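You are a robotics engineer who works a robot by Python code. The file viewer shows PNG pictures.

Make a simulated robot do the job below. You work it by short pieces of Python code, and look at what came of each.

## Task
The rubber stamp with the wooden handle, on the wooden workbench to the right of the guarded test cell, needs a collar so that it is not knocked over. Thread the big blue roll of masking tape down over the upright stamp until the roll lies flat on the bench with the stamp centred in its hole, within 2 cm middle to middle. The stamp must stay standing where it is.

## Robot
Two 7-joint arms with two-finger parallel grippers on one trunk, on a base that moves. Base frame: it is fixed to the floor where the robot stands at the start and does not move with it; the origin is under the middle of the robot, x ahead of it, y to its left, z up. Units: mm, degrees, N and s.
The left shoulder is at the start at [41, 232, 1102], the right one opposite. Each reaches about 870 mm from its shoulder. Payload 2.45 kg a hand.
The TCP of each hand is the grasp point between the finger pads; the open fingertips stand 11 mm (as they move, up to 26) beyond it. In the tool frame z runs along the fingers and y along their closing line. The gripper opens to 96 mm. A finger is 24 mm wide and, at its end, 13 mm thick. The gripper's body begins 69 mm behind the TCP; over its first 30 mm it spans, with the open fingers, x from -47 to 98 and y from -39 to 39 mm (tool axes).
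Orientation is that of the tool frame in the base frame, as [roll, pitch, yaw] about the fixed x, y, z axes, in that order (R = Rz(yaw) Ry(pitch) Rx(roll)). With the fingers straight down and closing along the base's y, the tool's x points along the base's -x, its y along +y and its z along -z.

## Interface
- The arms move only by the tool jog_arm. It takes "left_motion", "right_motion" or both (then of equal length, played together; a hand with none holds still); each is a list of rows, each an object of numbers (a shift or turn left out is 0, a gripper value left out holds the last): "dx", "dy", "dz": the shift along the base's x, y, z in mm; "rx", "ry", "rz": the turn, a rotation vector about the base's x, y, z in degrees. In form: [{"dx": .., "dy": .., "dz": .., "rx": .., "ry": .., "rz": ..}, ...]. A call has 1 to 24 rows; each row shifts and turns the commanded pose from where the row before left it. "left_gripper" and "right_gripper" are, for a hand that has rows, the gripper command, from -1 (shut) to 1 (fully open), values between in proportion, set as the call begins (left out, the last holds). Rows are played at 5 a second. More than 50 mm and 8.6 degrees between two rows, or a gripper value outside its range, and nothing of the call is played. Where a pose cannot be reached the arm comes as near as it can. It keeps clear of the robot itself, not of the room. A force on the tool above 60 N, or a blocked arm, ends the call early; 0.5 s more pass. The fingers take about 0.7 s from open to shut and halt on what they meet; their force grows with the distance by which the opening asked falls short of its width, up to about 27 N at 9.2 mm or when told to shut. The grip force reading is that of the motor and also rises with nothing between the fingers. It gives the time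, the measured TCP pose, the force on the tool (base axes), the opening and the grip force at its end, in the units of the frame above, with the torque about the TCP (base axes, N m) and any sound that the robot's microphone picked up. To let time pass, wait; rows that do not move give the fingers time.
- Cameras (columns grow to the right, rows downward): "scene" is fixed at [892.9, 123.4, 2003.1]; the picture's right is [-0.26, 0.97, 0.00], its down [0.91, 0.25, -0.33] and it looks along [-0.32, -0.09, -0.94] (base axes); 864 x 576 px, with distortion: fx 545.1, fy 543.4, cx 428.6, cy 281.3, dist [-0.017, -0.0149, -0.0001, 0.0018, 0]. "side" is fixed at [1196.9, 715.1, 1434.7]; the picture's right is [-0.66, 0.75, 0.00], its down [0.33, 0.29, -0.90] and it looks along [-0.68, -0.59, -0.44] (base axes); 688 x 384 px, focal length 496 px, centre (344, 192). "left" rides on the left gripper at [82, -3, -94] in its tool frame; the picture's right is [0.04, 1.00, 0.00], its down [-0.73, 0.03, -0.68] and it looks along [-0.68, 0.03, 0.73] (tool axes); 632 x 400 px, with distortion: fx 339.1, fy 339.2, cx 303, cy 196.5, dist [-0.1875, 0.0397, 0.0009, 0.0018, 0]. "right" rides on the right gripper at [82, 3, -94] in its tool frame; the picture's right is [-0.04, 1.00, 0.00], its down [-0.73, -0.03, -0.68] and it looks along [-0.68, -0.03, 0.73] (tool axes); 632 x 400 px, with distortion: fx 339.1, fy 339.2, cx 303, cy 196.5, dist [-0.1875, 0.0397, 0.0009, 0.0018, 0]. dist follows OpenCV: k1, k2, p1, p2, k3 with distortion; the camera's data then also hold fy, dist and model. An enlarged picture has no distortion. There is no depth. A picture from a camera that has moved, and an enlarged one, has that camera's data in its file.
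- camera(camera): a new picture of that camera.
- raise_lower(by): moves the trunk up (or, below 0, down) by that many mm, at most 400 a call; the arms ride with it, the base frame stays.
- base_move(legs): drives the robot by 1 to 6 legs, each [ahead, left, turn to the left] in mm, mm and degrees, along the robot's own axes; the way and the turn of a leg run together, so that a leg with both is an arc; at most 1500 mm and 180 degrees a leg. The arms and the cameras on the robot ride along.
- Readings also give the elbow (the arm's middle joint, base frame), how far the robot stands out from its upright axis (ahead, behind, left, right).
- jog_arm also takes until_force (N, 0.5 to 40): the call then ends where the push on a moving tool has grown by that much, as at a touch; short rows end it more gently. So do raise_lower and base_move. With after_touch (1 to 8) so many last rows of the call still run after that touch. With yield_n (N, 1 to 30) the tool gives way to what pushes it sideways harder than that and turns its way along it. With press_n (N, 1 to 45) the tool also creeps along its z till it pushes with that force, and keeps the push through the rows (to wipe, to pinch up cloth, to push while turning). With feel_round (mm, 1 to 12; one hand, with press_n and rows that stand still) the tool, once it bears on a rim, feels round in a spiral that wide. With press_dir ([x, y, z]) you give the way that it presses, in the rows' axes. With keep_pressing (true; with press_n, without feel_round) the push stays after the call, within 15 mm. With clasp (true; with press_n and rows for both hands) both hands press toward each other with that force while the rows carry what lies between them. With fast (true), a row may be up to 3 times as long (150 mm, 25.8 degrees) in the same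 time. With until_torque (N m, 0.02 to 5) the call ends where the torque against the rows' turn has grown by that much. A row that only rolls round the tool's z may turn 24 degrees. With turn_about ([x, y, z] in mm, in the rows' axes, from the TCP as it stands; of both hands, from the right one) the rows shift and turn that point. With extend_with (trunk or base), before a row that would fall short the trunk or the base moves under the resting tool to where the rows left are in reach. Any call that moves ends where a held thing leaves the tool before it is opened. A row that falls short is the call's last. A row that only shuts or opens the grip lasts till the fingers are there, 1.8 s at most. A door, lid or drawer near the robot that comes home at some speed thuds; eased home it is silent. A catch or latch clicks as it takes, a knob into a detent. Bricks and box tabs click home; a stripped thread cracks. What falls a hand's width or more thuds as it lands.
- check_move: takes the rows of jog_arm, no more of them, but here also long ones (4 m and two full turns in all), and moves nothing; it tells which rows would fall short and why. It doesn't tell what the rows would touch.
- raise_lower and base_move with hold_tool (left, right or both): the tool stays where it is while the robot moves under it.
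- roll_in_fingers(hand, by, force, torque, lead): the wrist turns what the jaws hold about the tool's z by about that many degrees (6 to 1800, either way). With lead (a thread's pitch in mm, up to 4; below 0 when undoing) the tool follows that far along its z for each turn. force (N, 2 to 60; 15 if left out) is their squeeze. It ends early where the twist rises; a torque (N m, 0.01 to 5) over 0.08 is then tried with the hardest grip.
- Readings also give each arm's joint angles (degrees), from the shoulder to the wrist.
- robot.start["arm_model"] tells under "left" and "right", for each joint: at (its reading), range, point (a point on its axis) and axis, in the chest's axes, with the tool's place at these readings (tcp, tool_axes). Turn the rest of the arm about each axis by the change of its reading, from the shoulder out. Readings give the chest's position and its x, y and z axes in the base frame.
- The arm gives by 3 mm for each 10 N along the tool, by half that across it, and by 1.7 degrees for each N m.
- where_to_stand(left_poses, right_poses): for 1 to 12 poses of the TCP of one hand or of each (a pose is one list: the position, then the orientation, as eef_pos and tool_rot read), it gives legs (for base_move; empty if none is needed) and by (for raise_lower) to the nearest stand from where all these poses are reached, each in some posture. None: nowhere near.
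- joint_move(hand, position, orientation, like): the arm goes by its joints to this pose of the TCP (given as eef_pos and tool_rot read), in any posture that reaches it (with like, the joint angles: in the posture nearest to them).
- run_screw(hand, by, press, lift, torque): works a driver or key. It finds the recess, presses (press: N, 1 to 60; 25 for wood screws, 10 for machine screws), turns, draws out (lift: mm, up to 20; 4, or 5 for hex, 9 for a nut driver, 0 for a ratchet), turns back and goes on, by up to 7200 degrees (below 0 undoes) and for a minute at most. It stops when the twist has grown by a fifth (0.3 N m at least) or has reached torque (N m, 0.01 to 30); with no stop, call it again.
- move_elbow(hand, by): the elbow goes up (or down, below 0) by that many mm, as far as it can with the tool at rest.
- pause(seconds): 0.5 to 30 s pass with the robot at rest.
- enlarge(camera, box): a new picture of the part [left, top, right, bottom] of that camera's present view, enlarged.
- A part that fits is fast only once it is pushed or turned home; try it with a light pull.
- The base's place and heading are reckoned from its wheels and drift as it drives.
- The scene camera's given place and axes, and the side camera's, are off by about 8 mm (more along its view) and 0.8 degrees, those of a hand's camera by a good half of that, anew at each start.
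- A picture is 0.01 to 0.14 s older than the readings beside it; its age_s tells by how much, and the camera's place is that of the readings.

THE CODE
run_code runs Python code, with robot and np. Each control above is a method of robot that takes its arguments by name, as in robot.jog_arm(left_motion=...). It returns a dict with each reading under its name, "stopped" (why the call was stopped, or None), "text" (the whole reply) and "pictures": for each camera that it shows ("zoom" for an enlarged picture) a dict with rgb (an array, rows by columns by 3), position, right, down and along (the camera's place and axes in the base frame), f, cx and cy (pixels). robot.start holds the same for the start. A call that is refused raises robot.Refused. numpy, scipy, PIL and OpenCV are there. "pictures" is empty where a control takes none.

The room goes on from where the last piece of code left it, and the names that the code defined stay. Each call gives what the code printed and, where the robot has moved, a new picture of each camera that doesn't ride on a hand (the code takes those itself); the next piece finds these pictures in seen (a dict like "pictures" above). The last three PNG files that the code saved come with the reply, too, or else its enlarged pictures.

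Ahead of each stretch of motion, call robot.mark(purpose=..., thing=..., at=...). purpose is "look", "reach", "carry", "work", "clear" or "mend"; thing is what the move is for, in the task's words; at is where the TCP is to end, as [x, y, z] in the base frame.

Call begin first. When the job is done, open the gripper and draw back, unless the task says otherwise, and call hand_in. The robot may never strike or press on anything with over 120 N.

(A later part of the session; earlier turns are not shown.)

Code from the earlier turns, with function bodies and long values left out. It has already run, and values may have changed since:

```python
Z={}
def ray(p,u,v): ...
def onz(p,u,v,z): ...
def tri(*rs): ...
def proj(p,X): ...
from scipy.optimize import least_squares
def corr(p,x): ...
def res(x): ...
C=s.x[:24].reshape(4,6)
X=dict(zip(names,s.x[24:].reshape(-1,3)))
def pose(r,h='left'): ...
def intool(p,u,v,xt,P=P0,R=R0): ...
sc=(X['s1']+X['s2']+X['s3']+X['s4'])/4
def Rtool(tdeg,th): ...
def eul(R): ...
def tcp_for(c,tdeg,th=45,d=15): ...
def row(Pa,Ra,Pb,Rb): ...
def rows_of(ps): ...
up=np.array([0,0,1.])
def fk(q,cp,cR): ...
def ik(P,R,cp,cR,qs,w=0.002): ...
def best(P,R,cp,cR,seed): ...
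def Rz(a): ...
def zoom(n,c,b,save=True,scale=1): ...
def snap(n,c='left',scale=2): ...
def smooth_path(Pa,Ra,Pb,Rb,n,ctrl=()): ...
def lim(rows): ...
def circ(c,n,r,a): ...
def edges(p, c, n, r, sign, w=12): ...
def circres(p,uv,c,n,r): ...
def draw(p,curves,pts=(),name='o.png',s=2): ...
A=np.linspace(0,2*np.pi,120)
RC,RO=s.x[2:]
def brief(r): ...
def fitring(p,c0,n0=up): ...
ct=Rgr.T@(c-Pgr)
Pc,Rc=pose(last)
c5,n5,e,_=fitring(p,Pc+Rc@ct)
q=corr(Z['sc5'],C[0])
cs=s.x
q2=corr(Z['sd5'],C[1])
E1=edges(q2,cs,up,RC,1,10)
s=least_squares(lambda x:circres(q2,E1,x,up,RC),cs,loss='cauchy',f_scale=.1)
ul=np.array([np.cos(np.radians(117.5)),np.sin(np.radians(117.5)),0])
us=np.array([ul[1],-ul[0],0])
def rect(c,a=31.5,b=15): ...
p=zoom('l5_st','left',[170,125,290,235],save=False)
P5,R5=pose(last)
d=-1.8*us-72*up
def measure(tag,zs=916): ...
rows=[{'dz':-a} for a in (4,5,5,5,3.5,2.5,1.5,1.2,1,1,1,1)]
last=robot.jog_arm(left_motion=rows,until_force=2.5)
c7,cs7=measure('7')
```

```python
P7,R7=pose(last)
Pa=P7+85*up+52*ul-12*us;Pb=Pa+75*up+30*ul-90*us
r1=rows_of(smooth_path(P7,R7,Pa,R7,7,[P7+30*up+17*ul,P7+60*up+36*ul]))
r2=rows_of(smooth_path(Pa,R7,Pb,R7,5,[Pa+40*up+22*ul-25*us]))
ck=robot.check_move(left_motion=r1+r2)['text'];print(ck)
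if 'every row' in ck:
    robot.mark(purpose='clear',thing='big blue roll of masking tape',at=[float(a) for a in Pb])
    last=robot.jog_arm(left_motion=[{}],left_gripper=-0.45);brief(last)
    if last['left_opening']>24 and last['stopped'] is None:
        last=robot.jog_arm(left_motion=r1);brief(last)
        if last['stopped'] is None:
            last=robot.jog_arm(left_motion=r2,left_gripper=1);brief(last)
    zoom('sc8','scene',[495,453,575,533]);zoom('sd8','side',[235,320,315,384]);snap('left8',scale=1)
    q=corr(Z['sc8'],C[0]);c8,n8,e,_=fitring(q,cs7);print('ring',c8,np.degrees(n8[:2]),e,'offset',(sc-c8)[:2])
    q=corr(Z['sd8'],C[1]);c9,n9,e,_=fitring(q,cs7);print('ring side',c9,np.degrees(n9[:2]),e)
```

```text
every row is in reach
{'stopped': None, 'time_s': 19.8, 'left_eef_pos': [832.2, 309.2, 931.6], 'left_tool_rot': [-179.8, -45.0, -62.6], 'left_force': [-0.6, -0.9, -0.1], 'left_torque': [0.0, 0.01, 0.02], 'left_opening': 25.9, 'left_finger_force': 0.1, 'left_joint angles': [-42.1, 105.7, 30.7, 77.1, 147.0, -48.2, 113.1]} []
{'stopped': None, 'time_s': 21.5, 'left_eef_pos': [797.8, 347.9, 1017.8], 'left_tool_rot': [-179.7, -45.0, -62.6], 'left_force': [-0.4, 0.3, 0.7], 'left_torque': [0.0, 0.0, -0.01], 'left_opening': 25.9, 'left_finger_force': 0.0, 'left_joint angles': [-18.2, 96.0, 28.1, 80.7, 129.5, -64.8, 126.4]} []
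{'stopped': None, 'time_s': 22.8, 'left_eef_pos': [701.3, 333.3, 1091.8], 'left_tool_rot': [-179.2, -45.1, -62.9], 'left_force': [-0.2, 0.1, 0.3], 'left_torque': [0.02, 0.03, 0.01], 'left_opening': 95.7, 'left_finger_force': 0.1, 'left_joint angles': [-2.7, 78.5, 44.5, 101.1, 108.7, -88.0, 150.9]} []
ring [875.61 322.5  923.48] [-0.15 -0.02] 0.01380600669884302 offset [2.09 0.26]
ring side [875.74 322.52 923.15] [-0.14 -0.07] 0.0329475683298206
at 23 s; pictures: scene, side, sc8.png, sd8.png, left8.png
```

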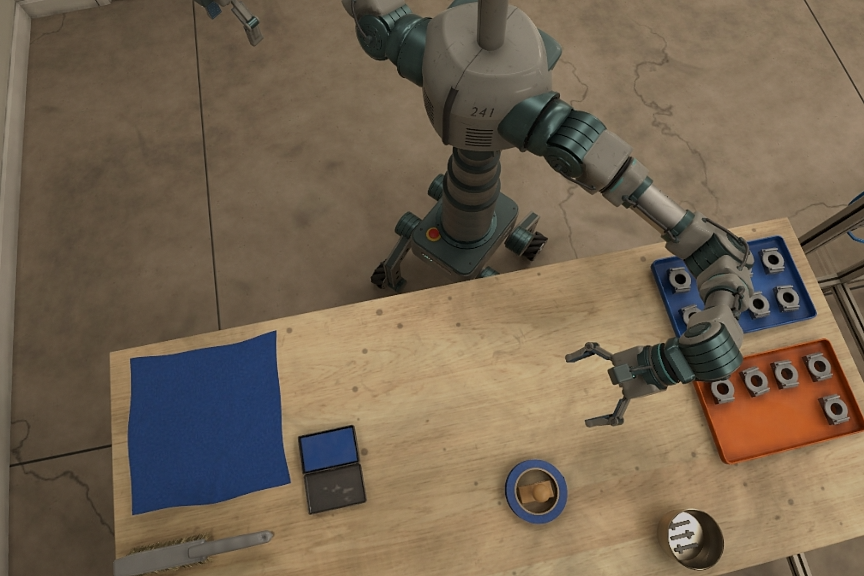

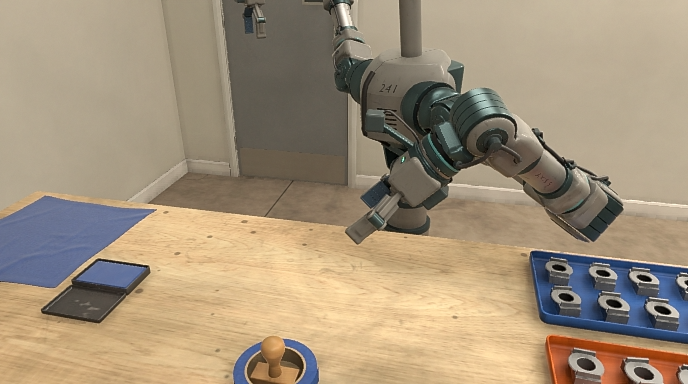

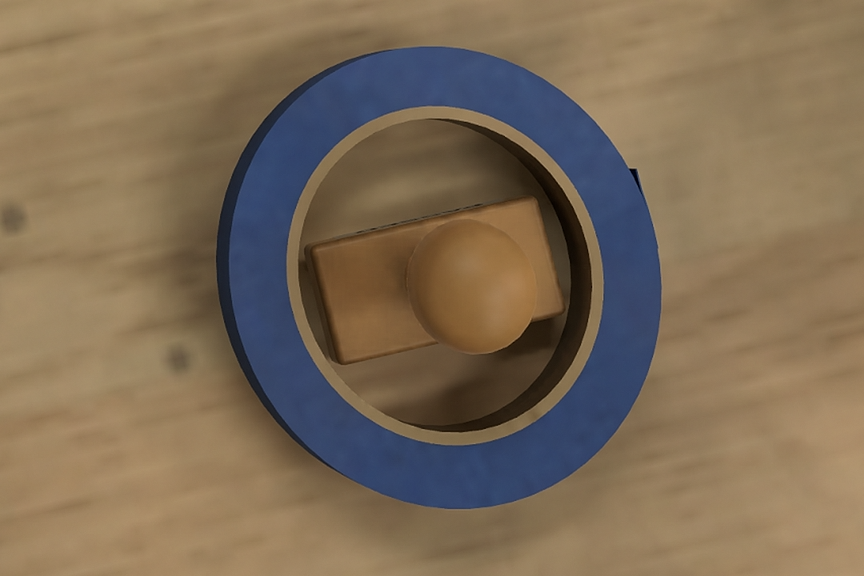

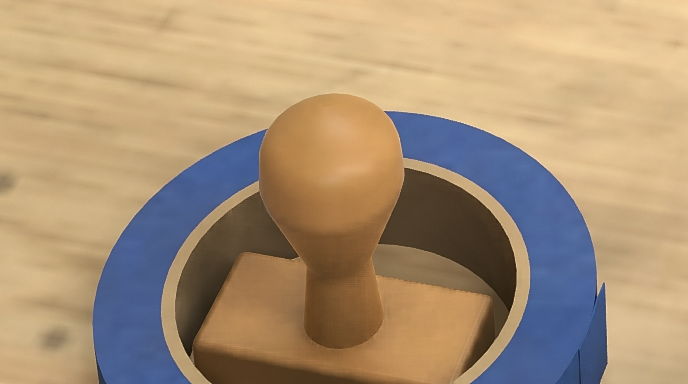

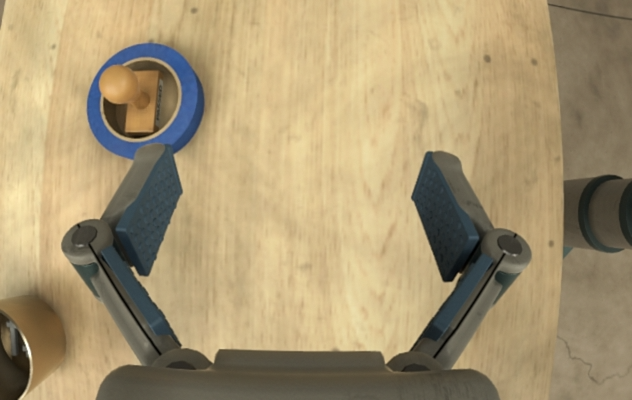

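Request:
hand_in()

```text
Handed in.
```

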